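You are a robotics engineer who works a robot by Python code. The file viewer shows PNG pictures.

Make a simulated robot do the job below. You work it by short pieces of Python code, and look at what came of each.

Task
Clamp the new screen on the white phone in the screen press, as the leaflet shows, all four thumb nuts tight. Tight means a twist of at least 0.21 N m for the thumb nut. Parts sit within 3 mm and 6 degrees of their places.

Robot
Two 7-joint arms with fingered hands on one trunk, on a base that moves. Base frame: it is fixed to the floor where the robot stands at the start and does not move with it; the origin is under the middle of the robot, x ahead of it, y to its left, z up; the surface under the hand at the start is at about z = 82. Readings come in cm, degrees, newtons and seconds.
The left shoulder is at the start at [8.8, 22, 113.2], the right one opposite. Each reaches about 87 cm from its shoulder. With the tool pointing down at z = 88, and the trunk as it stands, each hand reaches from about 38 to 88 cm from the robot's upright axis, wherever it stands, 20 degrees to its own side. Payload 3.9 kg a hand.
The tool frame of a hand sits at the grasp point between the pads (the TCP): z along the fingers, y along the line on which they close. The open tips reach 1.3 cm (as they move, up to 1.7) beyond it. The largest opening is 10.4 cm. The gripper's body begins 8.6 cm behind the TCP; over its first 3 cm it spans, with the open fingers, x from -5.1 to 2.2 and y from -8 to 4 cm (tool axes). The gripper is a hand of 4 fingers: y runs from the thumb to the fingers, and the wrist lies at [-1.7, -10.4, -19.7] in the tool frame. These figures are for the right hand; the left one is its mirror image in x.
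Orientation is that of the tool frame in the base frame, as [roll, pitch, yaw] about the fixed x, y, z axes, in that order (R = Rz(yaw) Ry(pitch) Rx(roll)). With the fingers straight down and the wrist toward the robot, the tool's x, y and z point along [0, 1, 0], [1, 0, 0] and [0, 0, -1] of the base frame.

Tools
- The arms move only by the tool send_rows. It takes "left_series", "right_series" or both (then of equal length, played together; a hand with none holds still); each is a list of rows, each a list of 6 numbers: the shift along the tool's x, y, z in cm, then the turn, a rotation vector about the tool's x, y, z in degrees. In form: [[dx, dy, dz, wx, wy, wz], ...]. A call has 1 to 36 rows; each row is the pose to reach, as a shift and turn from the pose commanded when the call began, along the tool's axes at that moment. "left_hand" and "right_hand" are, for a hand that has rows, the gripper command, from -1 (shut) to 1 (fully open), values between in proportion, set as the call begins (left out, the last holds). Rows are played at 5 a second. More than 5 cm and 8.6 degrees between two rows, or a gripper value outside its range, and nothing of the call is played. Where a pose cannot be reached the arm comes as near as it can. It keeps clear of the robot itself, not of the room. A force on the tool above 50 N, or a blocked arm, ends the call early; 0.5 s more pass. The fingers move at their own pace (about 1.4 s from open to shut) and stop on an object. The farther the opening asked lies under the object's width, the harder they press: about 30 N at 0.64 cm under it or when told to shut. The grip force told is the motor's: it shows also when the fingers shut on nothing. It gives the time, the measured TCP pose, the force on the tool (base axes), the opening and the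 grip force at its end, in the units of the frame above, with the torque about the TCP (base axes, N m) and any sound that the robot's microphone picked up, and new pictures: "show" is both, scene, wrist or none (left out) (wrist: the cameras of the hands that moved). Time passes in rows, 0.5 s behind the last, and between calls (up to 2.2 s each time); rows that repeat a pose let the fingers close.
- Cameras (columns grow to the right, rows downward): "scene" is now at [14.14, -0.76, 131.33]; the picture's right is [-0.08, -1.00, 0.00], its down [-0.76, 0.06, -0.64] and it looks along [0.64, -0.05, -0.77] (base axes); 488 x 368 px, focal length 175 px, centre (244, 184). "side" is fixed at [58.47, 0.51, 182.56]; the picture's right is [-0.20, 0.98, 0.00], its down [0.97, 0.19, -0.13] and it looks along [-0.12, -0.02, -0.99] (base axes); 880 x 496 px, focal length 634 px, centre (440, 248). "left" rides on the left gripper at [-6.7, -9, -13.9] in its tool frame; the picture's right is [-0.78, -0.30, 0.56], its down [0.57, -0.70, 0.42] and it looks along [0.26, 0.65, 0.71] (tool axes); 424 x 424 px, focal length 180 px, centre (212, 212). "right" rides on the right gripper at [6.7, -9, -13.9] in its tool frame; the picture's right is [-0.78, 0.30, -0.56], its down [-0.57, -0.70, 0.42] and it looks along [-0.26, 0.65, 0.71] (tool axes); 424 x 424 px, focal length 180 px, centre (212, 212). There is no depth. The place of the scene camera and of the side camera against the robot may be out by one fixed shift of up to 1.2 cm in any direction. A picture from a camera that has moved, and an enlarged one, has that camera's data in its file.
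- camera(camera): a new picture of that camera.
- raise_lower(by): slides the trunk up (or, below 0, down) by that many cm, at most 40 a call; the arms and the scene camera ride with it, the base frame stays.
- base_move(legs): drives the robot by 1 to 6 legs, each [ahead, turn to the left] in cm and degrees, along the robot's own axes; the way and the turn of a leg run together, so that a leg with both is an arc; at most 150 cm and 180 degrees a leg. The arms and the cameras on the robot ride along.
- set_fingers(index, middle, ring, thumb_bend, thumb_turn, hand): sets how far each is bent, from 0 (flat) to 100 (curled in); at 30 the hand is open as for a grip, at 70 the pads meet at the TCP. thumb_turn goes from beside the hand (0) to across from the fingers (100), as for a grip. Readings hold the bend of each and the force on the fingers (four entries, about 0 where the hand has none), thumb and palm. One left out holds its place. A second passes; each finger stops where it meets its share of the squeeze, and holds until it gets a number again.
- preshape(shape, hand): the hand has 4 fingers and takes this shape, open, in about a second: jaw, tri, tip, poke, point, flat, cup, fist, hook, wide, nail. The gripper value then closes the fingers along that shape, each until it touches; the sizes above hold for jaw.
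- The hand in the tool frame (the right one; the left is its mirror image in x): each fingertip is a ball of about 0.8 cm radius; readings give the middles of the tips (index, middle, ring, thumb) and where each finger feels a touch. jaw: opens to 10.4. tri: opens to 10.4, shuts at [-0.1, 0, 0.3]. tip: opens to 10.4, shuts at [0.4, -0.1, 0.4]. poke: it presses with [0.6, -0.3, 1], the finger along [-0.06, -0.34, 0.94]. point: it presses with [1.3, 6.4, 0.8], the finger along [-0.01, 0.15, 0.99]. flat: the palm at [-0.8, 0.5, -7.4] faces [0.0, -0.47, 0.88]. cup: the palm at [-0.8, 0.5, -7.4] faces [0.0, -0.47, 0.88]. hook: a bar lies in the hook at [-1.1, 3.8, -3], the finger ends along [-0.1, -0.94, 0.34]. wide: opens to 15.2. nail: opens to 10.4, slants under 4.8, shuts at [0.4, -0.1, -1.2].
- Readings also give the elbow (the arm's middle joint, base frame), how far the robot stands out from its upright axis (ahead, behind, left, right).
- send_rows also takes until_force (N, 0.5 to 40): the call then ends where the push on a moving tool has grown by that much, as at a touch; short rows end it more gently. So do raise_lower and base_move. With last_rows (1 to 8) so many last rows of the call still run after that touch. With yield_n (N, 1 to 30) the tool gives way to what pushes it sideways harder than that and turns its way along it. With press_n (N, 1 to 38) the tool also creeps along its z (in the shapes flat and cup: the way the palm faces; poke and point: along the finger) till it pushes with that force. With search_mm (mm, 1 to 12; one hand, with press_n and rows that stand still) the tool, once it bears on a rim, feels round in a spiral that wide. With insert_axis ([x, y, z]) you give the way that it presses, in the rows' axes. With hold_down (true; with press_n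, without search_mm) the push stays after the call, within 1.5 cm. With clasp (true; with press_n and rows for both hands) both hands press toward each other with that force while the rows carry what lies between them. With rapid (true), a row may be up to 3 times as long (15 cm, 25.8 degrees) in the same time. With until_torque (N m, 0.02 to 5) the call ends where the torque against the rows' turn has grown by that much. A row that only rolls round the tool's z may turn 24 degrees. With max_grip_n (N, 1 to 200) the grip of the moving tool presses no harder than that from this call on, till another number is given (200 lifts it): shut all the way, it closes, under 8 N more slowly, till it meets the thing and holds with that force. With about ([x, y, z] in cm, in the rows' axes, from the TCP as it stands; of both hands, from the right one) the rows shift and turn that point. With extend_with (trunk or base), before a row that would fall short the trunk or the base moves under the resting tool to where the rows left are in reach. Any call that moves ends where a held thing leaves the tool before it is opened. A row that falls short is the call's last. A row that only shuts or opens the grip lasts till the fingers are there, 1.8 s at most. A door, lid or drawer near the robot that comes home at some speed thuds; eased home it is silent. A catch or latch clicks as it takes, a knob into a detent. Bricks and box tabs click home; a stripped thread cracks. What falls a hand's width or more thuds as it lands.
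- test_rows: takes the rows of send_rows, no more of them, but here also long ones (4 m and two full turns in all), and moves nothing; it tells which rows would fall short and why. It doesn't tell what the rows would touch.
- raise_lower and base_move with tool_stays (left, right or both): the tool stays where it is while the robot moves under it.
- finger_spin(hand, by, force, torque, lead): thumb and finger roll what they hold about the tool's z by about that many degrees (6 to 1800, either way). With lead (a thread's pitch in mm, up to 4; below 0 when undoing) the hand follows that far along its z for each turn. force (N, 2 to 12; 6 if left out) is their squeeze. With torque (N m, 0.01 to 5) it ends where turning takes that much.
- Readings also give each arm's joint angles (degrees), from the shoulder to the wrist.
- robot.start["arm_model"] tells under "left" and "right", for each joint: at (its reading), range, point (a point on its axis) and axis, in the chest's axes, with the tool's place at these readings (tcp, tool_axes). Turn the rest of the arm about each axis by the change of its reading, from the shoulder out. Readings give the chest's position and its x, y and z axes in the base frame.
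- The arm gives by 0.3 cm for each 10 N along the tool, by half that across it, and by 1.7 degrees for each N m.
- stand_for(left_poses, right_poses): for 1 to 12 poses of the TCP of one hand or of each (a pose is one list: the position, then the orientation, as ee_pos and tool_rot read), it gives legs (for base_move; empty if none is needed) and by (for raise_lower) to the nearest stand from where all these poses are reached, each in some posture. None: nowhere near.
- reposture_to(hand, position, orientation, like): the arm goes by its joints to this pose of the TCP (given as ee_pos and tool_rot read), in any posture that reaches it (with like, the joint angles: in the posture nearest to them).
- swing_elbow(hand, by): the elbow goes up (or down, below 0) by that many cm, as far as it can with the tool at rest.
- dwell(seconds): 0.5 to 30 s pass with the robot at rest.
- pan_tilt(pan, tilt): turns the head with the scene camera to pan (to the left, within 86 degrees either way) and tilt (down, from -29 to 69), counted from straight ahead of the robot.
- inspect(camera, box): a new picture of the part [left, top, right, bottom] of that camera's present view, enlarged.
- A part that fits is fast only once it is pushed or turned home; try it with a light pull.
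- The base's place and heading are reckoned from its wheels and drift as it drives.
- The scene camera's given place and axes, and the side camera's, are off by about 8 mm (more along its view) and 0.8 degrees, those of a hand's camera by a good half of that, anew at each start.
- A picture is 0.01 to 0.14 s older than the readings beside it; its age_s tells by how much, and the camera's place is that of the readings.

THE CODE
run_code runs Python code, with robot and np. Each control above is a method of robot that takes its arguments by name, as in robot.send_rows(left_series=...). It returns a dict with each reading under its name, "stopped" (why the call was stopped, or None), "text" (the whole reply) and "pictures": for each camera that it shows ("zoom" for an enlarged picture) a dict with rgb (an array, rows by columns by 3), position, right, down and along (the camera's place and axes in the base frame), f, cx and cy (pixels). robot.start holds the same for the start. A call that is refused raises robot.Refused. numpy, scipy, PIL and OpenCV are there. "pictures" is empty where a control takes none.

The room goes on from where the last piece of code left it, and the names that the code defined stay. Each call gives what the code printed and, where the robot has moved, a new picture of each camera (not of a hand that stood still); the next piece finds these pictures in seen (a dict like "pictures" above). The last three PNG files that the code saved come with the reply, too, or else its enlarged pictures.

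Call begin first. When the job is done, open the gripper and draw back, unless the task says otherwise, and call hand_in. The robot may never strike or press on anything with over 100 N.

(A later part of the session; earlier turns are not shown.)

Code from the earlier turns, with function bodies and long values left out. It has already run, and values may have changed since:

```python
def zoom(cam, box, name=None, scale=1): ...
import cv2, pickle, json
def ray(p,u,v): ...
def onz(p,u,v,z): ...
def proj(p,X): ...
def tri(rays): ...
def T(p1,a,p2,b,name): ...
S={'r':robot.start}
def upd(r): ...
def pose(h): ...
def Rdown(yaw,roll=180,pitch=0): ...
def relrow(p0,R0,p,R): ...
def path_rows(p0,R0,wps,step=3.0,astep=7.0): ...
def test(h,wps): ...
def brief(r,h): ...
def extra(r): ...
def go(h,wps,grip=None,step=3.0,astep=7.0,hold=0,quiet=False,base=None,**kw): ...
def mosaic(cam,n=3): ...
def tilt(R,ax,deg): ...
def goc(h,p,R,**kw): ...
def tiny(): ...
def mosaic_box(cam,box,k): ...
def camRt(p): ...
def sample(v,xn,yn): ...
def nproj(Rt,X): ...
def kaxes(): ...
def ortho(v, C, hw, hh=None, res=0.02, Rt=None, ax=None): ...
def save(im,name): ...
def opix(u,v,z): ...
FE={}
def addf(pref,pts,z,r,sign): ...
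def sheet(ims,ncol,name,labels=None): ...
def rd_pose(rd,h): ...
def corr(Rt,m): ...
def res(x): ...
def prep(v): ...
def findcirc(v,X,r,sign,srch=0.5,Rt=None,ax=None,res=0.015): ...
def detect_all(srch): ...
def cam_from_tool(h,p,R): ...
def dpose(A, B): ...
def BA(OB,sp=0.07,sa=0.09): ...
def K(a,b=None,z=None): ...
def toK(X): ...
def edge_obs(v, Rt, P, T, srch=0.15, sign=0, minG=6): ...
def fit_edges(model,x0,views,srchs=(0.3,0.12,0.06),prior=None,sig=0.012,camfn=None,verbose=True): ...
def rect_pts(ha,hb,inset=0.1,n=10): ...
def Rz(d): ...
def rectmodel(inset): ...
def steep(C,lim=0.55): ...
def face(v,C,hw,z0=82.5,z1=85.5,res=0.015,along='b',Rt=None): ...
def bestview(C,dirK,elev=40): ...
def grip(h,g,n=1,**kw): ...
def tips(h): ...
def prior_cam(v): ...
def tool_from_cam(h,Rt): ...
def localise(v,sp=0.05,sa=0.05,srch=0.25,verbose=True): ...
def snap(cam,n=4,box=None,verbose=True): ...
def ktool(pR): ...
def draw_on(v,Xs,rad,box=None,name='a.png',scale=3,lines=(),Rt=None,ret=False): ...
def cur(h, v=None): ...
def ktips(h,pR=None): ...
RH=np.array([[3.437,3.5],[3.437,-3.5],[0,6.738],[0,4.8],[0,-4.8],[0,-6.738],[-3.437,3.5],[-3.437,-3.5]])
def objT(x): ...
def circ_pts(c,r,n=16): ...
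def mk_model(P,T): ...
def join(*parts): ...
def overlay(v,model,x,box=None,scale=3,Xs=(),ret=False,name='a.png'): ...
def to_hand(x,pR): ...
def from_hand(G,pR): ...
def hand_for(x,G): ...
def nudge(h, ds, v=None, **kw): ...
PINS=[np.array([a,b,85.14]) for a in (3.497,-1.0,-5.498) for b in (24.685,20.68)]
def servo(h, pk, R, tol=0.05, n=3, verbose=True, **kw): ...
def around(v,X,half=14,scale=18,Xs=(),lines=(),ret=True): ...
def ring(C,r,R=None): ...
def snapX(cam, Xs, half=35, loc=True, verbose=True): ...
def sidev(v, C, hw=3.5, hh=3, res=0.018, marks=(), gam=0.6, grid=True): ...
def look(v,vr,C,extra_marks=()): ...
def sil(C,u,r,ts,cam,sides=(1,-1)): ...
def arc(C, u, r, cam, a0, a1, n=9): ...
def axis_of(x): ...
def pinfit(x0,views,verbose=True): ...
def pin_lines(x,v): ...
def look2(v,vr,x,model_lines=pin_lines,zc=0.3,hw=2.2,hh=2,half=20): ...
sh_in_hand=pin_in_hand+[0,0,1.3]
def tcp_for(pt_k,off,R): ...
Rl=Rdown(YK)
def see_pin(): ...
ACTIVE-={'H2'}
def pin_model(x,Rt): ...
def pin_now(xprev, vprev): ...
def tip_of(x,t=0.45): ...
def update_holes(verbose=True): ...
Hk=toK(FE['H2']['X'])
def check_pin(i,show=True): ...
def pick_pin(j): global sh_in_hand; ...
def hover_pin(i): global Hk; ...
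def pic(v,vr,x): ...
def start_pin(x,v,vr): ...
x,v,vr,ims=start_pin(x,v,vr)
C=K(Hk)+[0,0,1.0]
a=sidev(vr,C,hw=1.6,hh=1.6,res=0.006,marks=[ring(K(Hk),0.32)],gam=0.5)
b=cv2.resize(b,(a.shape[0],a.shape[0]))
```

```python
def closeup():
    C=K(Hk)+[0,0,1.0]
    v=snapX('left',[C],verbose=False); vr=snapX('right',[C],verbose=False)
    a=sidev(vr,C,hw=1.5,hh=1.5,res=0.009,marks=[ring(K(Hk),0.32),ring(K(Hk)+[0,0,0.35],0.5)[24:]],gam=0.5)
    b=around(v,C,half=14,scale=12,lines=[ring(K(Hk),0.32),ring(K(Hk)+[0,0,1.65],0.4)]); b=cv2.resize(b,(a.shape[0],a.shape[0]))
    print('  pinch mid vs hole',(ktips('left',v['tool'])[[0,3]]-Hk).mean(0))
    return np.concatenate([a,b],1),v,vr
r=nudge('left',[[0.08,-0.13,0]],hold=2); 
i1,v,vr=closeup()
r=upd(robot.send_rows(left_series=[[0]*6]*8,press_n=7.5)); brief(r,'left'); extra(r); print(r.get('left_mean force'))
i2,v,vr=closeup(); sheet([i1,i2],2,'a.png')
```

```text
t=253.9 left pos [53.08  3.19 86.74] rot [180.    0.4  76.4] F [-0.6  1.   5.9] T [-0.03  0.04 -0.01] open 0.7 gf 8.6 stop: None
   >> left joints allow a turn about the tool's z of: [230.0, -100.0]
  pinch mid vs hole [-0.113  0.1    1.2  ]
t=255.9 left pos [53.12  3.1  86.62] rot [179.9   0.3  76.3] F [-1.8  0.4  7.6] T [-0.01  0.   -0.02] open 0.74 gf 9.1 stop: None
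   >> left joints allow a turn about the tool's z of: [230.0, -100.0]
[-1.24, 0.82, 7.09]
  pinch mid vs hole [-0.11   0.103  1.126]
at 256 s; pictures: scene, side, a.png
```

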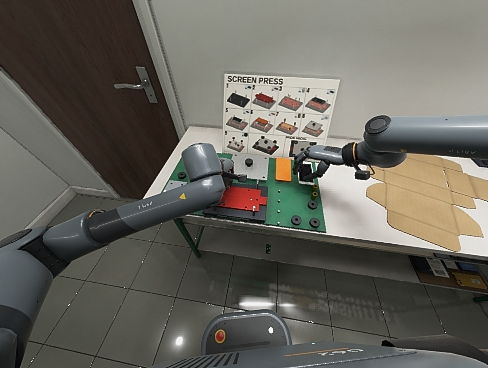

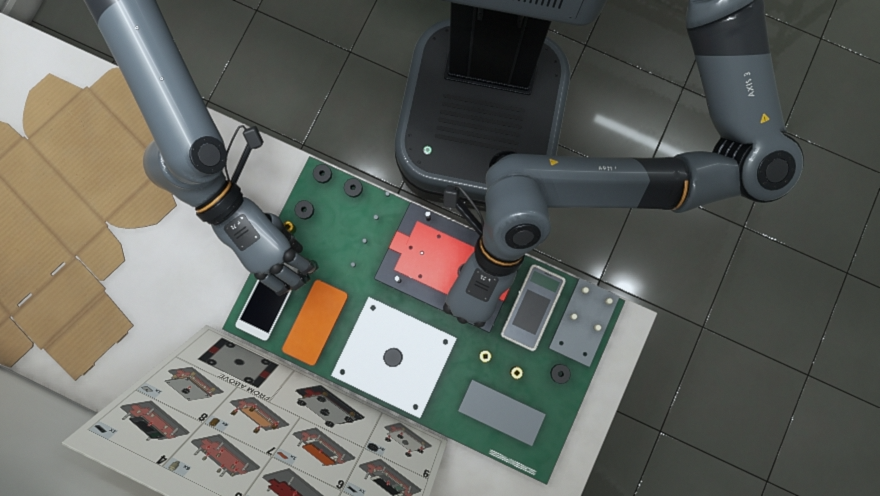

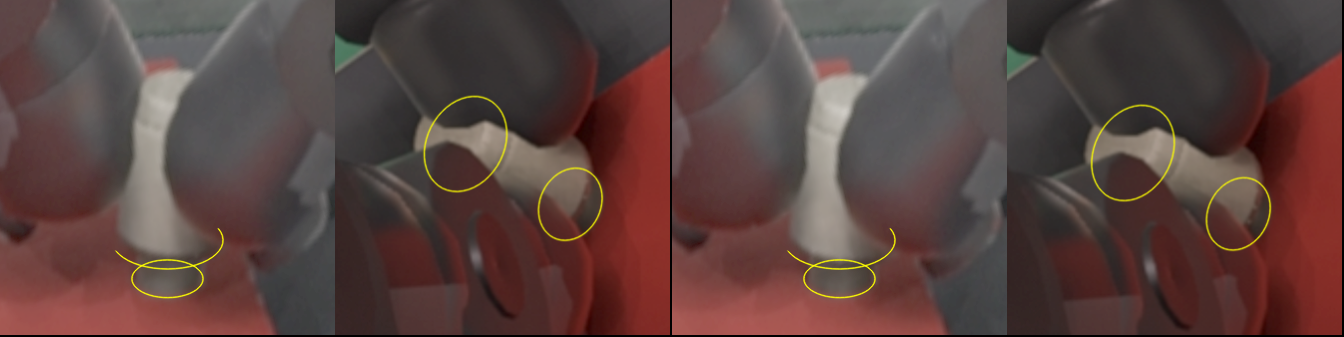

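```python
def stand_check(i,h0=0.38):
    Hk=toK(FE[f'H{i}']['X']); X=K(Hk)+[0,0,1.3]
    v=snapX('left',[X],verbose=False); vr=snapX('right',[X],verbose=False)
    def m(x,Rt):
        C=K(x[:3]); u=axis_of(x); cam=Rt[1]
        return join(sil(C,u,0.5,np.linspace(0.15,0.9,8),cam),arc(C+1.3*u,u,0.4,cam,140,220,8),arc(C,u,0.5,cam,-60,60,8))
    x,info=fit_edges(m,np.r_[Hk+[0,0,h0],0,0],[v,vr],srchs=(0.15,0.07,0.04),prior=[0.1,0.1,0.3,5,5],verbose=False)
    print('pin',i,'offset from seat',x[:3]-Hk,'lean',x[3:],'inl %.2f'%info['inl'])
    return x,sidev(vr,K(Hk)+[0,0,0.9],hw=1.5,hh=1.5,res=0.009,marks=[ring(K(Hk),0.5),ring(K(Hk)+[0,0,1.3],0.4)]),v
def release_pin(i):
    r=grip('left',-0.65,4)
    r=nudge('left',[[0,0,1.0],[0,0,1.9]],step=0.6,hold=1,quiet=True)
    return stand_check(i)
def seat_pin(i,x):
    r=grip('left',-1,4,max_grip_n=6); tp=tips('left')[[0,3]]; mid=tp.mean(0); print('closed tips',tp.tolist())
    top=x[:3]+1.3*np.array([np.radians(x[3]),np.radians(x[4]),1])
    tg=toK(tcp_for(top+[0,0,1.25],mid,Rl))
    c=servo('left',tg,None,tol=0.08,verbose=False)
    r=nudge('left',[[0,0,-1.6]],step=0.08,until_force=16,quiet=True); print(r['left_ft_force'],r['stopped']); extra(r)
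    snapd='snap' in r['text']
    r=nudge('left',[[0,0,1.0],[0,0,2.5]],step=0.7,hold=1,quiet=True)
    r=grip('left',-0.62,3)
    x,im,v=stand_check(i,0.0)
    return snapd,x,im
x,i1,v=release_pin(0)
ims=[i1]
if abs(x[3])<7 and abs(x[4])<7 and x[2]-Hk[2]<0.55:
    sn,x,i2=seat_pin(0,x); ims.append(i2)
sheet(ims,2,'a.png')
```

```text
pin 0 offset from seat [0.121 0.029 0.313] lean [ 2.447 -2.141] inl 0.89
closed tips [[-0.73, 0.42, 0.39], [0.17, -0.55, 0.25]]
[-1.6, 1.6, 11.9] None
   >> left joints allow a turn about the tool's z of: [230.0, -100.0] | heard: snap
pin 0 offset from seat [0.064 0.021 0.03 ] lean [-2.601 -1.948] inl 0.86
at 271 s; pictures: scene, left, side, a.png
```

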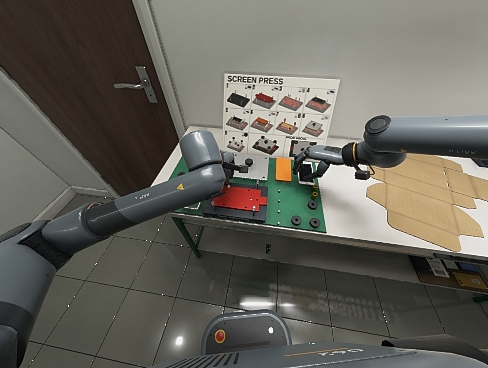

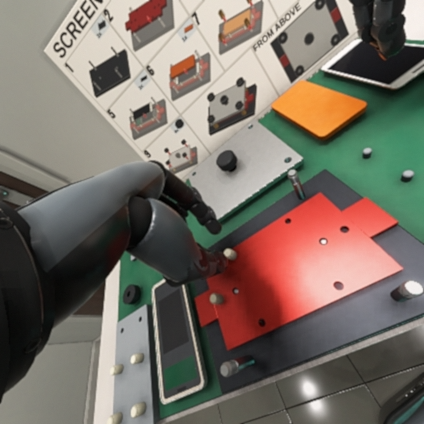

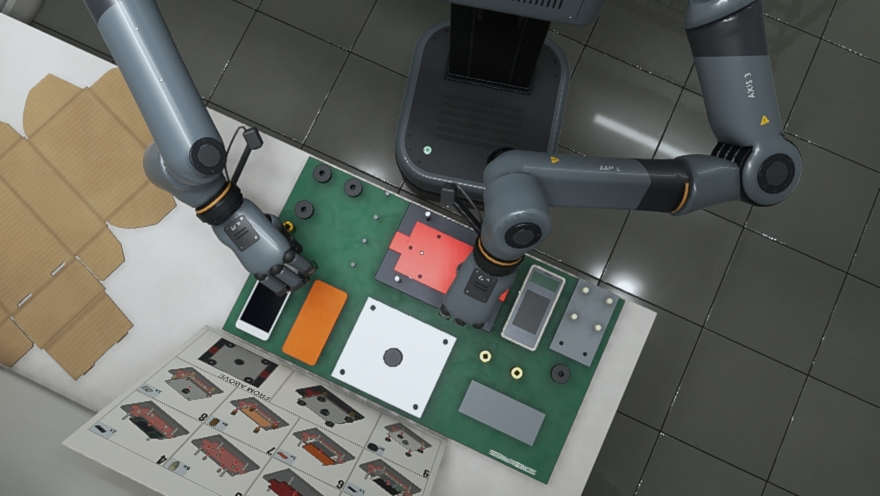

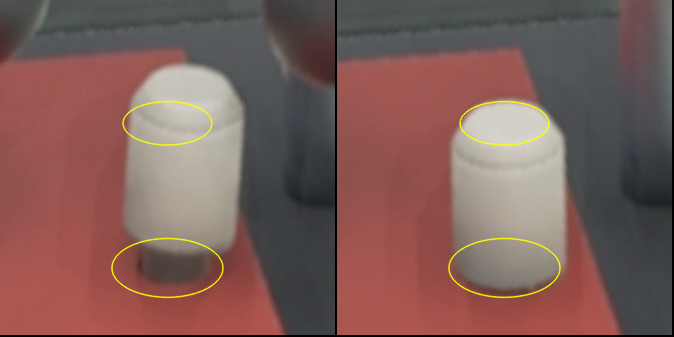

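```python
def start_pin(x,v,vr):
    for k in range(7):
        e=tip_of(x,0.2)-Hk; h=x[2]-Hk[2]
        if np.hypot(e[0],e[1])<0.05 and h<0.95: break
        dz=-max(0,min(0.4,h-0.85))
        r=nudge('left',[[-e[0]*0.6,-e[1]*0.6,dz]],hold=1,quiet=True)
        x,v,vr=pin_now(x,v); print('  err',tip_of(x,0.2)-Hk)
    e=tip_of(x)-Hk; assert np.hypot(e[0],e[1])<0.08
    r=nudge('left',[[-e[0]*0.3,-e[1]*0.3,-0.1],[-e[0]*0.3,-e[1]*0.3,-0.85]],step=0.1,hold=1,until_force=3.5,quiet=True); print(r['stopped'] is not None,r['left_ft_force'])
    x,v,vr=pin_now(x,v); e=tip_of(x)-Hk; h=x[2]-Hk[2]; print('  after touch: tip err',e,'shoulder',h)
    i1,v,vr=closeup(); ims=[i1]
    if h<0.6 and np.hypot(e[0],e[1])<0.1:
        m=(ktips('left',v['tool'])[[0,3]]-Hk).mean(0)+[0.06,0,0]
        if np.hypot(m[0],m[1])>0.1: r=nudge('left',[[-0.6*m[0],-0.6*m[1],0]],hold=1,quiet=True)
        r=upd(robot.send_rows(left_series=[[0]*6]*10,left_hand=-1,max_grip_n=9,press_n=7.5)); extra(r); print(r.get('left_mean force'))
        i2,v,vr=closeup(); ims.append(i2)
    return x,v,vr,ims
pick_pin(3)
x,v,vr=hover_pin(6)
x,v,vr,ims=start_pin(x,v,vr); sheet(ims,2,'a.png')
```

```text
before pinch [-0.026  0.016  0.027]
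pinch 0.61 [8.4, 0.0, 0.1, 0.0, 4.4, 0.1] [[-0.69, 0.78, 0.46], [0.14, -1.2, 0.13]] [1.42, -0.25, 2.65]
in hand [-0.333 -0.062  1.304]
lifted 0.38 [5.9, 0.0, 0.0, 0.0, 5.9, 0.0] None
plate pose [ 0.02   0.028 -0.161] n 4 rms 0.0012121341021560602
fit [-3.485  3.774 86.555  2.336  1.007] n 67 inl 0.84 med 0.010
fit [-3.485  3.774 86.554  2.354  1.072] n 67 inl 0.85 med 0.010
fit [-3.484  3.774 86.554  2.32   0.823] n 67 inl 0.84 med 0.011
pred [-3.407  3.756 86.494  0.     0.   ] tip err [-0.096  0.228  0.862]
fit [-3.423  3.518 86.121  2.11   0.975] n 63 inl 0.89 med 0.010
  err [-0.023 -0.023  0.679]
True [0.1, -0.2, 0.3]
fit [-3.389  3.494 85.761  2.147 -1.365] n 68 inl 0.81 med 0.012
  after touch: tip err [ 0.001 -0.033  0.069] shoulder 0.5185746593444662
  pinch mid vs hole [-0.084 -0.093  1.381]
   >> left joints allow a turn about the tool's z of: [250.0, -90.0]
[0.5, -0.88, 6.04]
  pinch mid vs hole [-0.013 -0.085  1.171]
at 291 s; pictures: scene, left, side, a.png
```

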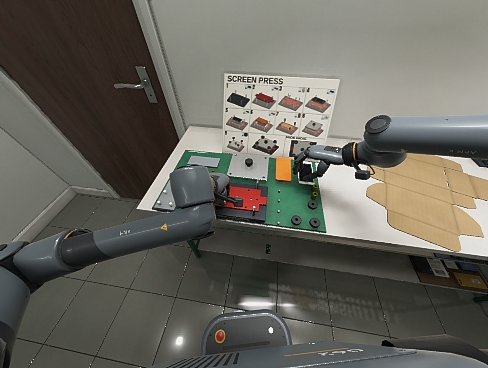

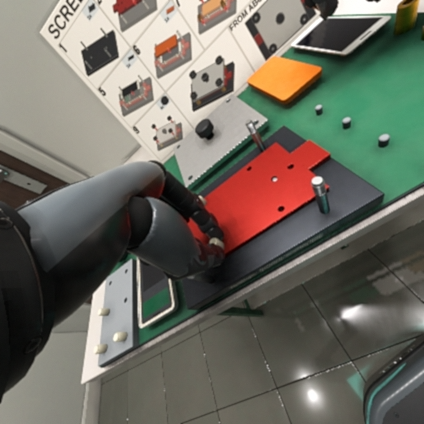

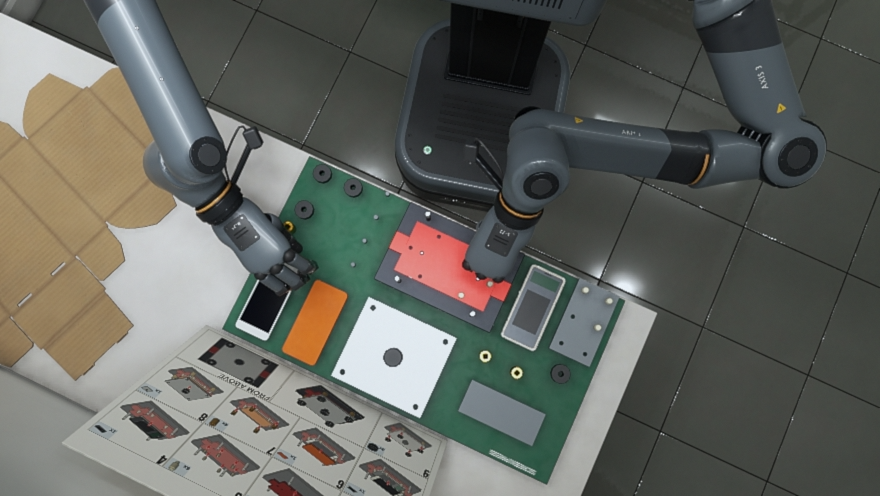

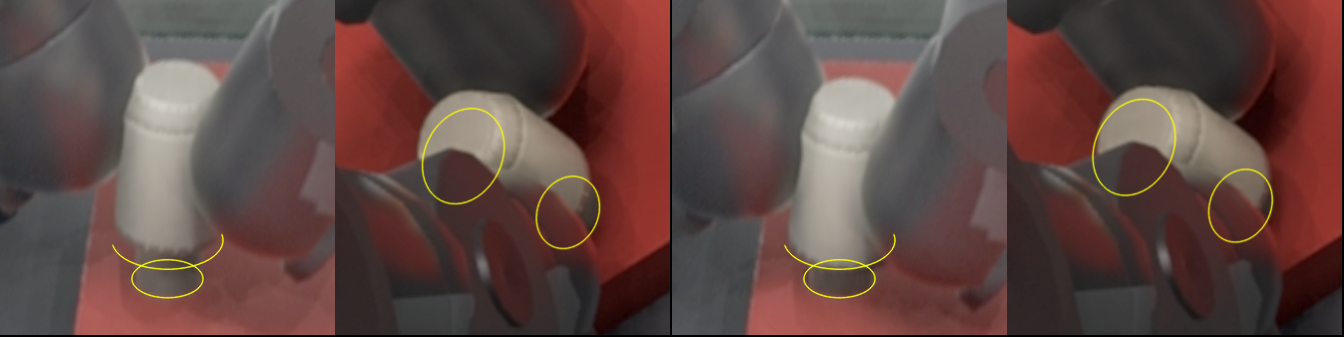

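```python
def finish_pin(i):
    x,i1,v=release_pin(i); ims=[i1]
    assert abs(x[3])<7 and abs(x[4])<7 and x[2]-Hk[2]<0.55
    sn,x,i2=seat_pin(i,x); ims.append(i2); sheet(ims,2,'b.png')
    assert sn and abs(x[2]-Hk[2])<0.06
finish_pin(6)
pick_pin(2)
x,v,vr=hover_pin(1)
x,v,vr,ims=start_pin(x,v,vr); sheet(ims,2,'a.png')
```

```text
pin 6 offset from seat [ 0.048 -0.007  0.332] lean [ 2.744 -3.909] inl 0.87
closed tips [[-0.73, 0.21, 0.33], [0.13, -0.81, 0.3]]
[-0.8, 0.9, 15.7] None
   >> left joints allow a turn about the tool's z of: [250.0, -90.0]
pin 6 offset from seat [ 0.053 -0.054  0.151] lean [ 7.18  -3.655] inl 0.92
Traceback (most recent call last):
  File "code58", line 7, in <module>
    finish_pin(6)
    ~~~~~~~~~~^^^
  File "code58", line 6, in finish_pin
    assert sn and abs(x[2]-Hk[2])<0.06
           ^^^^^^^^^^^^^^^^^^^^^^^^^^^
AssertionError
at 305 s; pictures: scene, left, side, b.png
```

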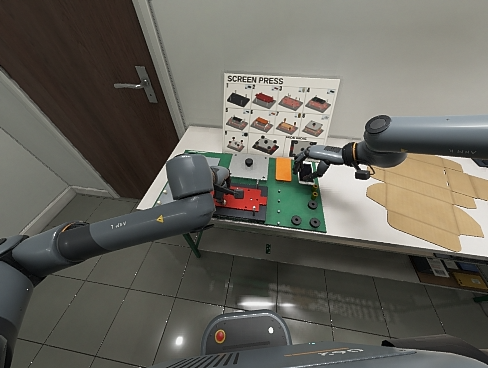

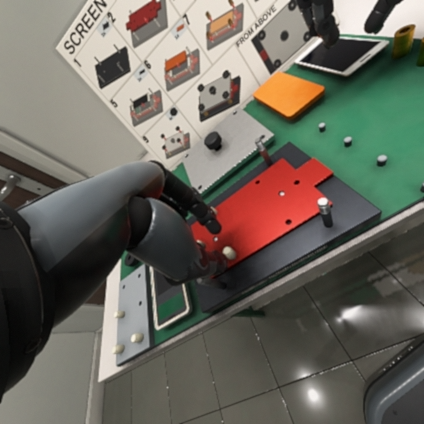

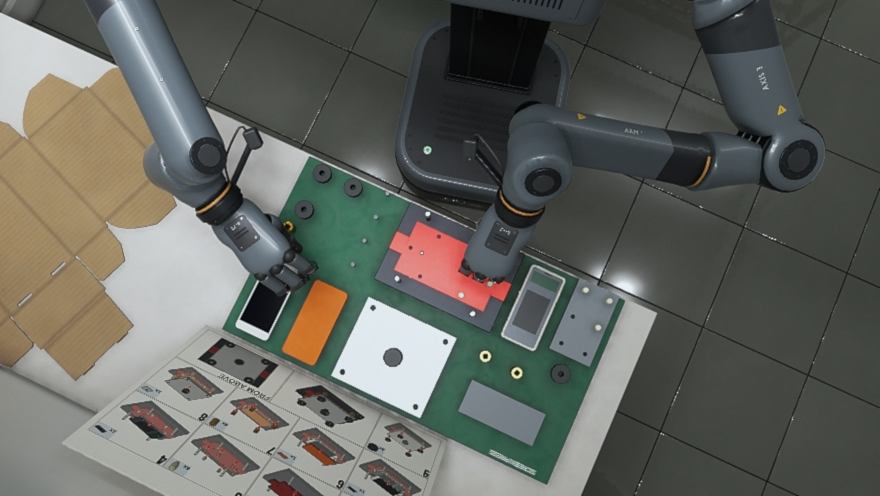

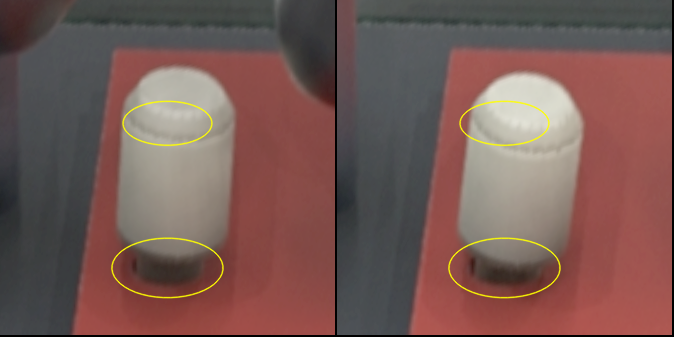

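```python
update_holes(); Hk=toK(FE['H6']['X'])
x,i1,v=stand_check(6,0.32)
def seat_pin(i,x,F=20):
    Hk=toK(FE[f'H{i}']['X'])
    r=grip('left',-1,4,max_grip_n=6); tp=tips('left')[[0,3]]; mid=tp.mean(0)
    top=x[:3]+1.3*np.array([np.radians(x[3]),np.radians(x[4]),1])
    tg=toK(tcp_for(top+[0,0,1.25],mid,Rl))
    c=servo('left',tg,None,tol=0.08,verbose=False)
    r=nudge('left',[[0,0,-1.2]],step=0.08,until_force=2.5,quiet=True); print('touch',r['left_ft_force'],r['stopped'] is not None)
    d=Hk-top; print('draw by',d[:2])
    r=nudge('left',[[0,0,-0.08],[d[0],d[1],-0.1]],step=0.06,hold=1,quiet=True); print(r['left_ft_force']); snapd='snap' in r['text']
    im0,_,_=closeup()
    if not snapd:
        r=nudge('left',[[0,0,-1.3]],step=0.08,until_force=F,quiet=True); print(r['left_ft_force'],r['stopped'] is not None); extra(r)
        snapd='snap' in r['text']
    r=nudge('left',[[0,0,1.0],[0,0,2.5]],step=0.7,hold=1,quiet=True)
    r=grip('left',-0.62,3)
    x,im,v=stand_check(i,0.0 if snapd else 0.3)
    return snapd,x,np.concatenate([im0,im],1)
sn,x,i2=seat_pin(6,x); save(np.concatenate([i1,i2],1),'a.png')
```

```text
plate pose [ 0.019  0.031 -0.173] n 3 rms 0.0005216166825846613
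pin 6 offset from seat [ 0.087 -0.037  0.331] lean [ 5.274 -7.43 ] inl 0.84
touch [-0.5, 1.2, 1.0] True
draw by [-0.207  0.206]
[-0.4, 0.2, 1.6]
  pinch mid vs hole [0.279 0.196 2.239]
[1.4, 1.6, 14.7] False
   >> left joints allow a turn about the tool's z of: [240.0, -90.0] | heard: snap
pin 6 offset from seat [0.01  0.025 0.005] lean [-1.477 -2.395] inl 0.88
at 320 s; pictures: scene, left, side, a.png
```

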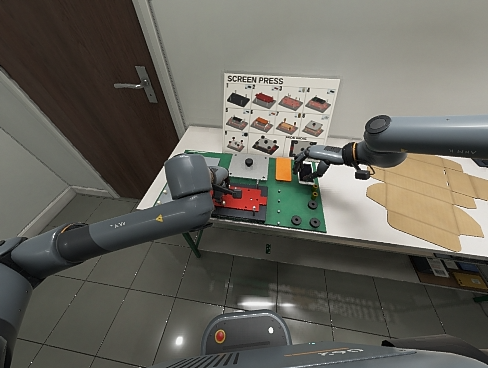

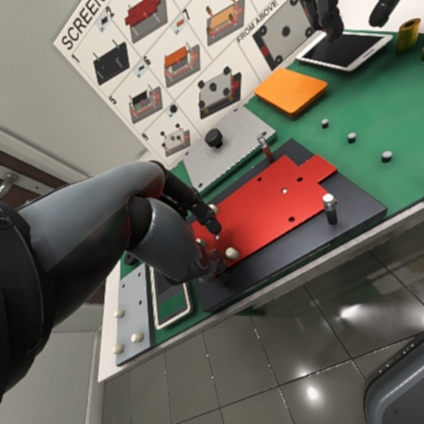

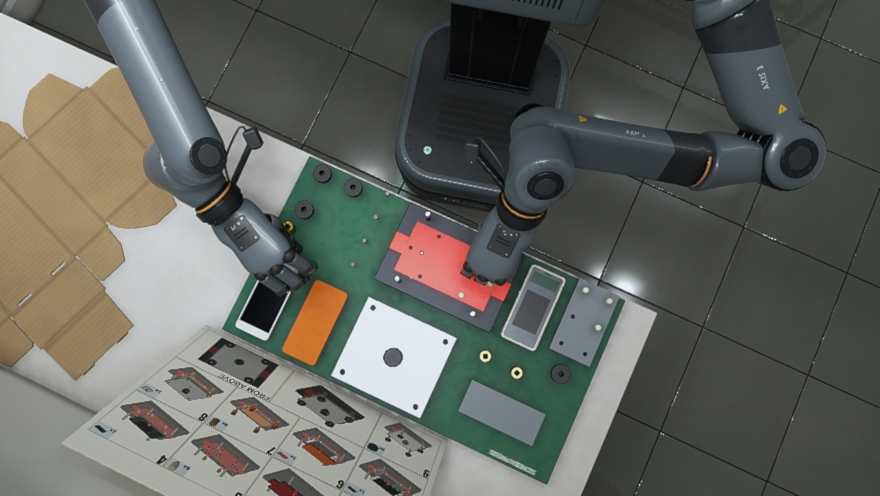

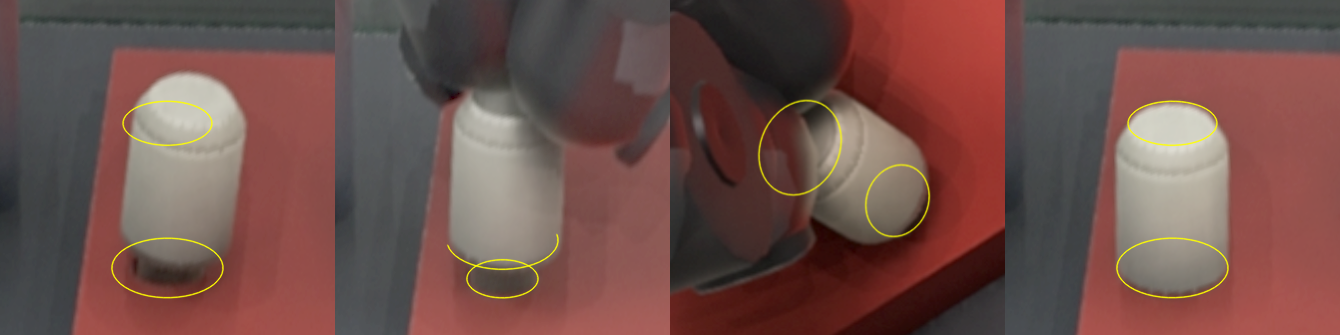

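```python
def finish_pin(i):
    x,i1,v=release_pin(i)
    assert abs(x[3])<9 and abs(x[4])<9 and x[2]-Hk[2]<0.55
    sn,x,i2=seat_pin(i,x); save(np.concatenate([i1,i2],1),'b.png')
    assert sn and abs(x[2]-Hk[2])<0.06
pick_pin(2)
x,v,vr=hover_pin(1)
x,v,vr,ims=start_pin(x,v,vr); sheet(ims,2,'a.png')
```

```text
before pinch [ 0.008 -0.014  0.059]
pinch 0.4 [6.2, 0.0, 0.0, 0.0, 5.9, 0.0] [[-0.69, 0.76, 0.48], [0.09, -1.22, 0.18]] [0.2, -0.49, 0.14]
in hand [-0.322 -0.083  1.353]
lifted 0.38 [6.2, 0.1, 0.1, 0.1, 6.0, 0.0] None
plate pose [ 0.019  0.029 -0.169] n 3 rms 0.0006577152941685077
fit [ 3.459 -3.538 86.047  1.552  0.824] n 61 inl 0.87 med 0.009
fit [ 3.459 -3.539 86.048  1.517  0.727] n 62 inl 0.84 med 0.009
fit [ 3.459 -3.54  86.051  1.306  0.302] n 61 inl 0.85 med 0.008
pred [ 3.457 -3.6   86.076  0.     0.   ] tip err [ 0.002 -0.064  0.355]
fit [ 3.458 -3.447 86.033  1.495  0.657] n 63 inl 0.83 med 0.008
  err [0.007 0.032 0.591]
True [0.5, -0.2, 2.0]
fit [ 3.469 -3.47  85.769  0.831  2.181] n 65 inl 0.78 med 0.007
  after touch: tip err [ 0.017 -0.006  0.077] shoulder 0.5269578914994497
  pinch mid vs hole [-0.088 -0.054  1.459]
   >> left joints allow a turn about the tool's z of: [230.0, -100.0]
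[0.15, -0.83, 5.26]
  pinch mid vs hole [ 0.007 -0.023  1.201]
at 343 s; pictures: scene, left, side, a.png
```

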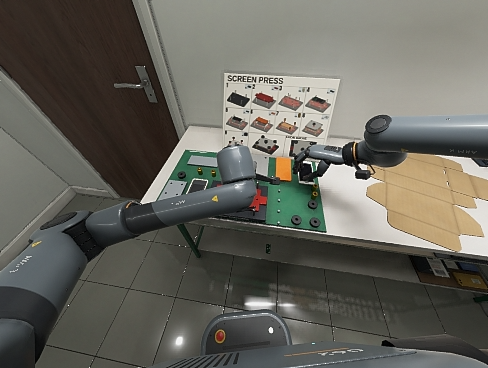

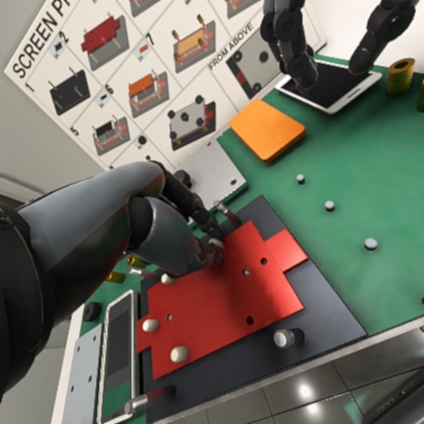

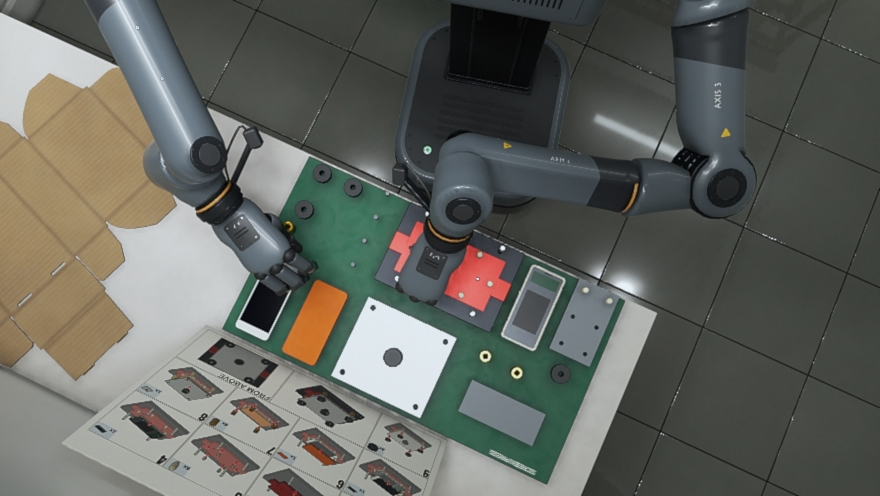

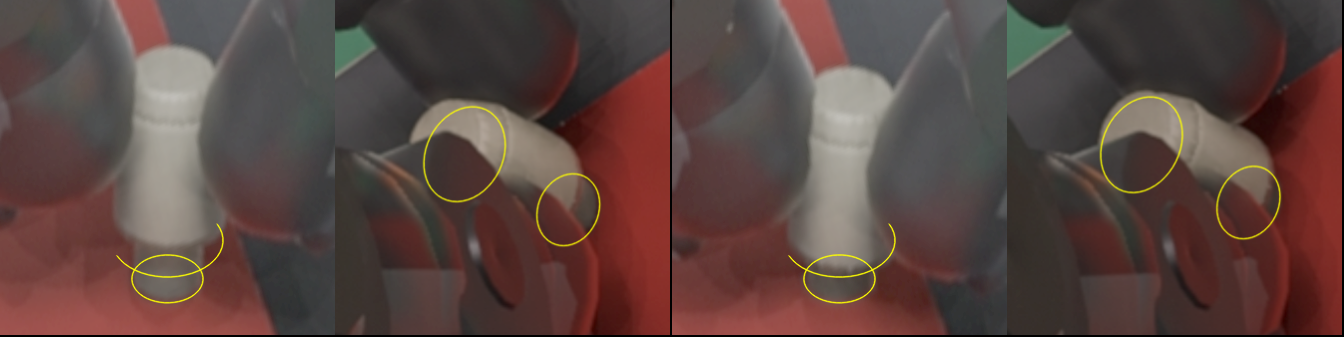

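```python
finish_pin(1)
def update_holes(verbose=True):
    vs=snapX('side',[K(0,-4,85.24),K(0,4,85.24)])
    M=mk_model(*join(rect_pts(4.2,7.6,0.2,20),*[circ_pts(RH[i],0.33) for i in range(8) if f'H{i}' in ACTIVE or i in (3,4)]))
    y,info=fit_edges(lambda y,Rt:M(np.array([y[0],y[1],85.242,0,0,y[2]]),Rt),[0,0,0],[vs],srchs=(0.15,0.08,0.05),prior=[0.1,0.1,0.5],verbose=False)
    for i,c in enumerate(RH): FE[f'H{i}']['X']=K(*(Rz(y[2])[:2,:2]@c+y[:2]),85.242)
    if verbose: print('plate pose',y,'n',info['n'],'inl %.2f'%info['inl'])
    return y
def hover_pin(i):
    global Hk
    update_holes(); Hk=toK(FE[f'H{i}']['X']); ACTIVE.discard(f'H{i}')
    tg=tcp_for(Hk+[0,0,1.3],sh_in_hand,Rl); c=cur('left')
    r=go('left',[(np.r_[c[0][:2],92.3],Rl),(np.r_[tg[:2],92.3],Rl),(tg+[0,0,1],Rl),(tg,Rl)],base=c,step=1.5,hold=3,quiet=True); assert not r['stopped']
    v,vr,x0=see_pin(); best=None
    for la,lb in [(0,0),(1.5,4),(-1.5,-4)]:
        xx,info=fit_edges(pin_model,np.r_[x0[:3],la,lb],[v,vr],srchs=(0.14,0.07,0.04),prior=[0.12,0.12,0.12,5,5],verbose=False)
        if best is None or info['inl']*info['n']>best[1]: best=(xx,info['inl']*info['n'])
    print('pred',x0,'fit',best,'tip err',tip_of(best[0])-Hk)
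    return best[0],v,vr
pick_pin(5)
x,v,vr=hover_pin(7)
x,v,vr,ims=start_pin(x,v,vr); sheet(ims,2,'a.png')
```

```text
pin 1 offset from seat [0.054 0.03  0.351] lean [ 1.304 -2.838] inl 0.85
touch [0.3, 0.0, 0.6] True
draw by [-0.083  0.034]
[-0.3, -0.6, 1.6]
  pinch mid vs hole [-0.112 -0.074  2.217]
[-1.0, -0.6, 15.6] False
   >> left joints allow a turn about the tool's z of: [230.0, -100.0] | heard: snap
pin 1 offset from seat [0.019 0.04  0.016] lean [-2.201 -3.438] inl 0.89
before pinch [-0.007 -0.048  0.065]
pinch 0.19 [6.4, 0.0, 0.0, 0.0, 6.5, 0.0] [[-0.8, 0.92, 0.41], [0.14, -1.13, 0.33]] [-0.05, -0.07, -0.02]
in hand [-0.31  -0.019  1.373]
lifted 0.18 [6.3, 0.1, 0.1, 0.1, 6.5, 0.1] None
plate pose [ 0.016  0.028 -0.167] n 144 inl 1.00
pred [-3.43  -3.646 86.471  0.     0.   ] fit (array([-3.367, -3.563, 86.44 ,  1.366,  2.021]), 56.0) tip err [ 0.053 -0.117  0.748]
fit [-3.318 -3.399 86.156  1.812  1.883] n 64 inl 0.84 med 0.009
  err [0.107 0.056 0.714]
fit [-3.405 -3.518 86.137  2.214  1.914] n 65 inl 0.86 med 0.010
  err [ 0.018 -0.063  0.695]
fit [-3.41  -3.342 86.019  1.808  1.698] n 62 inl 0.84 med 0.008
  err [0.015 0.114 0.577]
fit [-3.499 -3.364 86.09   2.414  2.214] n 63 inl 0.89 med 0.009
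  err [-0.076  0.09   0.648]
fit [-3.367 -3.469 86.088  1.978  1.794] n 64 inl 0.84 med 0.009
  err [ 0.057 -0.013  0.646]
fit [-3.454 -3.489 86.091  1.961  1.697] n 63 inl 0.86 med 0.009
  err [-0.03  -0.033  0.649]
True [-0.1, 0.1, 0.5]
fit [-3.436 -3.488 85.73   3.131 -1.853] n 63 inl 0.79 med 0.010
  after touch: tip err [-0.029 -0.012  0.038] shoulder 0.4883883192901237
  pinch mid vs hole [-0.107 -0.235  1.478]
   >> left joints allow a turn about the tool's z of: [250.0, -30.0]
[-0.46, -0.05, 6.11]
  pinch mid vs hole [-0.093 -0.137  1.232]
at 389 s; pictures: scene, left, side, b.png, a.png
```

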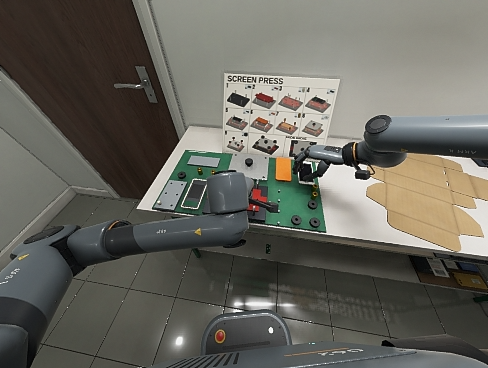

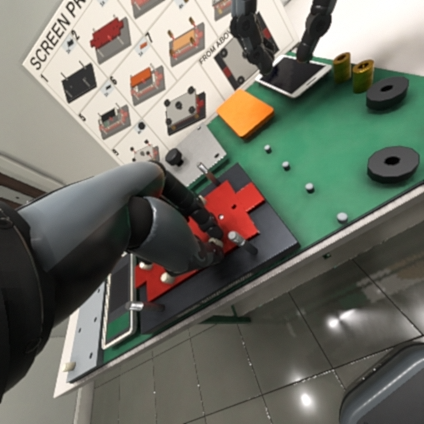

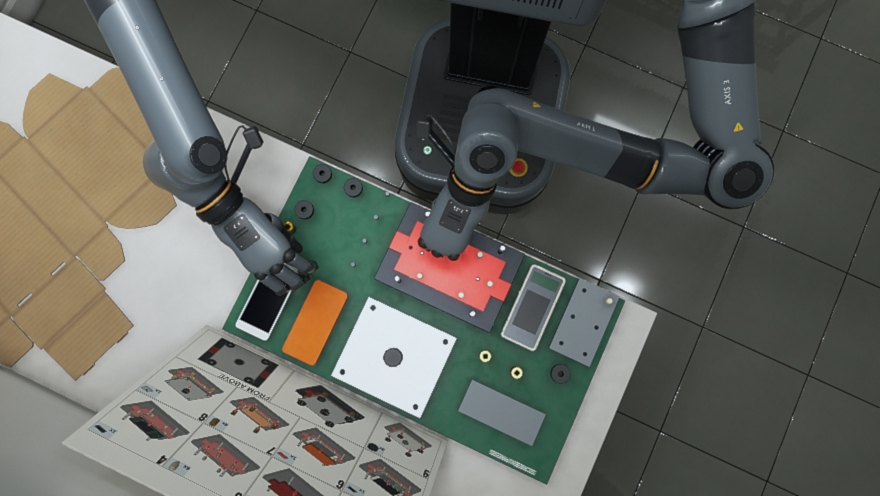

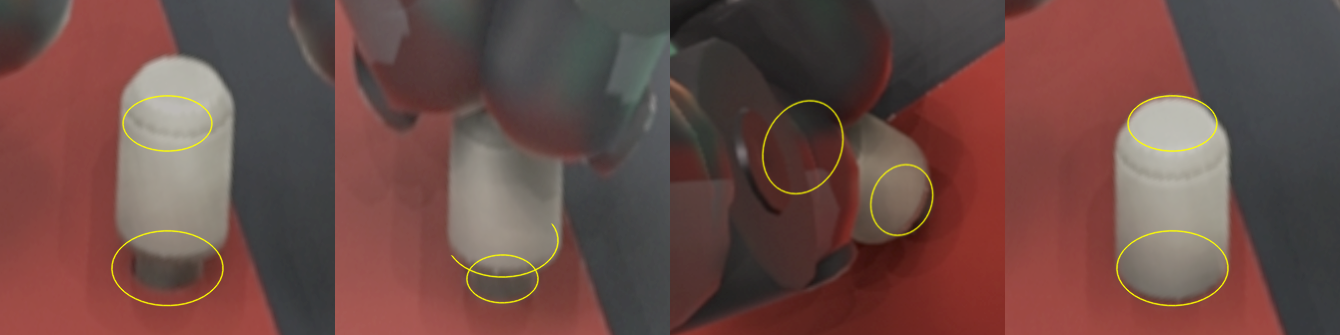

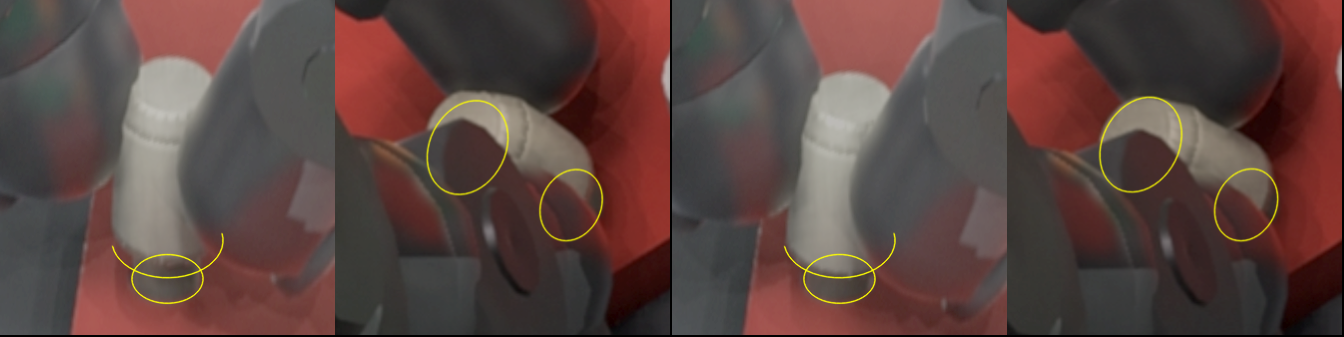

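```python
finish_pin(7)
t=test('left',[(K(-3,-3.5,92.3),Rl),(K(0,-6.3,92.3),Rl),(K(0,-6.3,86.5),Rl)]); print(t)
assert t.startswith('every')
pick_pin(4)
x,v,vr=hover_pin(5)
x,v,vr,ims=start_pin(x,v,vr); sheet(ims,2,'a.png')
```

```text
pin 7 offset from seat [0.022 0.047 0.298] lean [ 2.89  -2.185] inl 0.90
touch [0.2, -0.4, 0.5] True
draw by [-0.087  0.002]
[0.1, -0.9, 2.4]
  pinch mid vs hole [0.058 0.163 2.187]
[-0.2, 1.3, 17.4] False
   >> left joints allow a turn about the tool's z of: [250.0, -30.0] | heard: snap
pin 7 offset from seat [0.025 0.025 0.002] lean [-1.541 -1.543] inl 1.00
every row is in reach
left fingertips at the last pose, as now bent (base frame): [[48.9, -7.3, 86.3], [47.3, -5.0, 91.3], [47.4, -3.1, 92.1], [45.6, -5.7, 86.4]]
before pinch [-0.024  0.007  0.018]
pinch 0.47 [6.4, 0.0, 0.1, 0.0, 4.9, 0.0] [[-0.67, 0.83, 0.4], [0.06, -1.2, 0.16]] [0.48, -0.23, 0.82]
in hand [-0.369 -0.036  1.318]
lifted 0.47 [5.8, 0.1, 0.0, 0.0, 5.9, 0.0] None
plate pose [ 0.022  0.005 -0.109] n 128 inl 1.00
pred [ 0.079 -6.814 86.738  0.     0.   ] fit (array([ 0.04 , -6.744, 86.744,  2.028,  1.927]), 60.0) tip err [ 0.014 -0.026  1.052]
fit [ 0.046 -6.746 86.425  2.383  1.851] n 65 inl 0.83 med 0.008
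  err [ 0.028 -0.02   0.983]
fit [ 0.034 -6.735 85.992  3.531  2.04 ] n 63 inl 0.87 med 0.009
  err [ 0.012 -0.009  0.55 ]
True [-0.1, -0.1, 1.1]
fit [ 0.023 -6.775 85.748  1.217 -1.922] n 68 inl 0.90 med 0.011
  after touch: tip err [ 0.004 -0.028  0.056] shoulder 0.5055461639582148
  pinch mid vs hole [-0.046 -0.099  1.385]
   >> left joints allow a turn about the tool's z of: [240.0, -90.0]
[0.17, -0.52, 5.47]
  pinch mid vs hole [-0.011 -0.232  1.11 ]
at 431 s; pictures: scene, left, side, b.png, a.png
```

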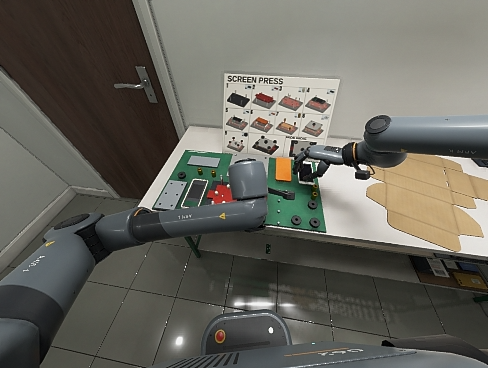

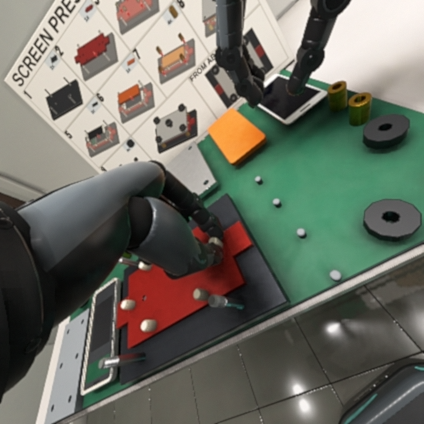

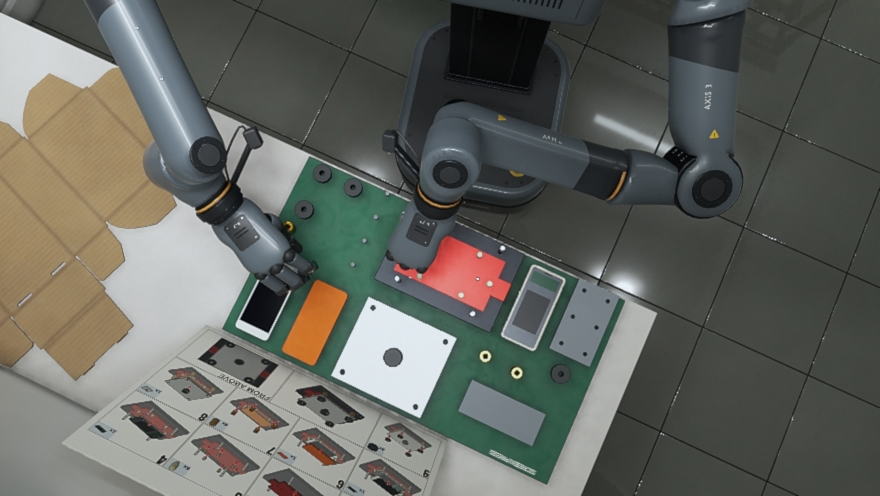

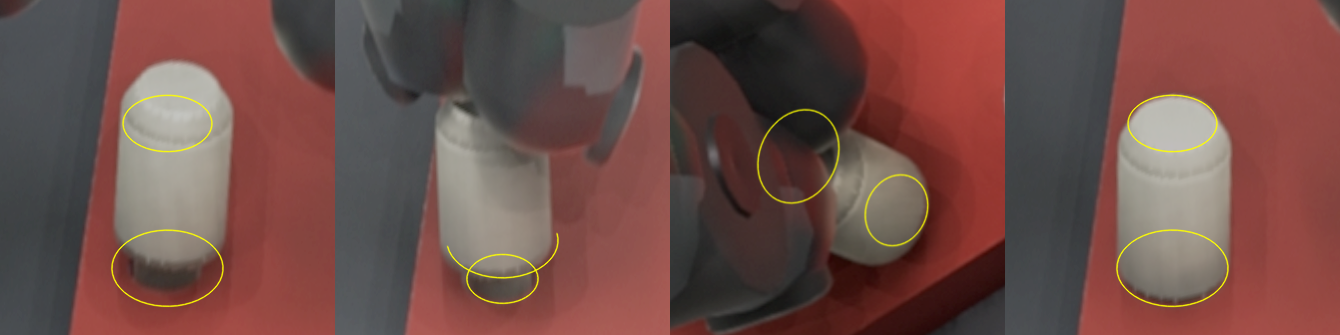

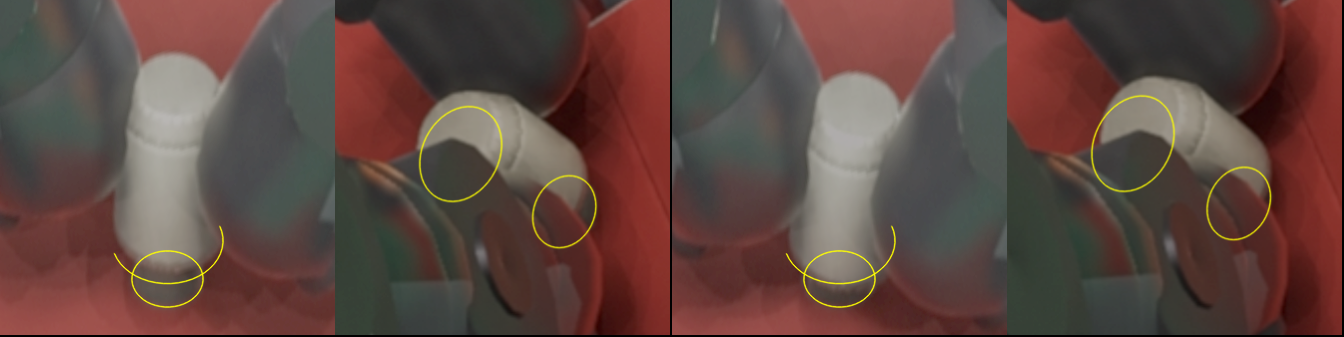

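```python
finish_pin(5)
c=cur('left')
r=go('left',[(np.r_[c[0][:2],93],Rl),(K(0,14.5,95),Rl)],base=c,step=2.5,hold=2)
y=update_holes()
v=snap('left'); vr=snapX('right',[K(0,-4,86),K(0,4,86)]); vs=snapX('side',[K(0,-4,85.24),K(0,4,85.24)])
for i in (0,1,2,5,6,7):
    X=FE[f'H{i}']['X']+[0,0,1.3]; rs=[]
    for w in (v,vr,vs):
        o=findcirc(w,X,0.397,1,0.2)
        if o['score']>0.4 and o['inl']>0.55: rs.append((w['Rt'][1],(o['X']-w['Rt'][1])/np.linalg.norm(o['X']-w['Rt'][1])))
    if len(rs)>1: Xt,e=tri(rs); print(i,len(rs),toK(Xt),toK(Xt)-toK(X),np.round(e,3))
    else: print(i,'seen',len(rs))
save(ortho(vs,K(0,0,86.0),11,7.5,res=0.03)[0],'a.png')
```

```text
pin 5 offset from seat [ 0.058 -0.019  0.347] lean [ 2.375 -6.607] inl 0.98
touch [-0.7, 0.5, 1.2] True
draw by [-0.112  0.169]
[-0.4, -0.6, 2.2]
  pinch mid vs hole [ 0.078 -0.03   2.249]
[-2.1, 0.2, 16.3] False
   >> left joints allow a turn about the tool's z of: [240.0, -90.0] | heard: snap
pin 5 offset from seat [0.02  0.04  0.011] lean [-1.98 -2.87] inl 0.92
t=452.1 left pos [52.24 13.94 95.01] rot [179.8   0.   76.4] F [ 0.5 -0.1 -1. ] T [-0.02  0.   -0.02] open 2.24 gf 0.1 stop: None
   >> left joints allow a turn about the tool's z of: [220.0, -110.0]
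plate pose [ 0.023  0.005 -0.114] n 112 inl 1.00
  loc left: n=7 med=0.003 max=0.006 shift [0.009 0.03  0.005 0.029 0.075 0.028]
  loc right: n=10 med=0.005 max=0.035 shift [-0.077  0.03  -0.095 -0.005 -0.032 -0.001]
0 3 [ 3.47   3.5   86.522] [ 0.004  0.002 -0.02 ] [0.009 0.005 0.008]
1 3 [ 3.459 -3.493 86.5  ] [ 0.006  0.009 -0.042] [0.004 0.001 0.004]
2 3 [ 0.037  6.752 86.536] [ 0.001  0.009 -0.006] [0.008 0.003 0.008]
5 2 [ 0.018 -6.716 86.484] [ 0.009  0.017 -0.058] [0. 0.]
6 2 [-3.407  3.507 86.526] [ 0.    -0.004 -0.016] [0.005 0.005]
7 2 [-3.417 -3.471 86.5  ] [ 0.004  0.017 -0.042] [0.001 0.001]
at 452 s; pictures: scene, left, side, b.png, a.png
```

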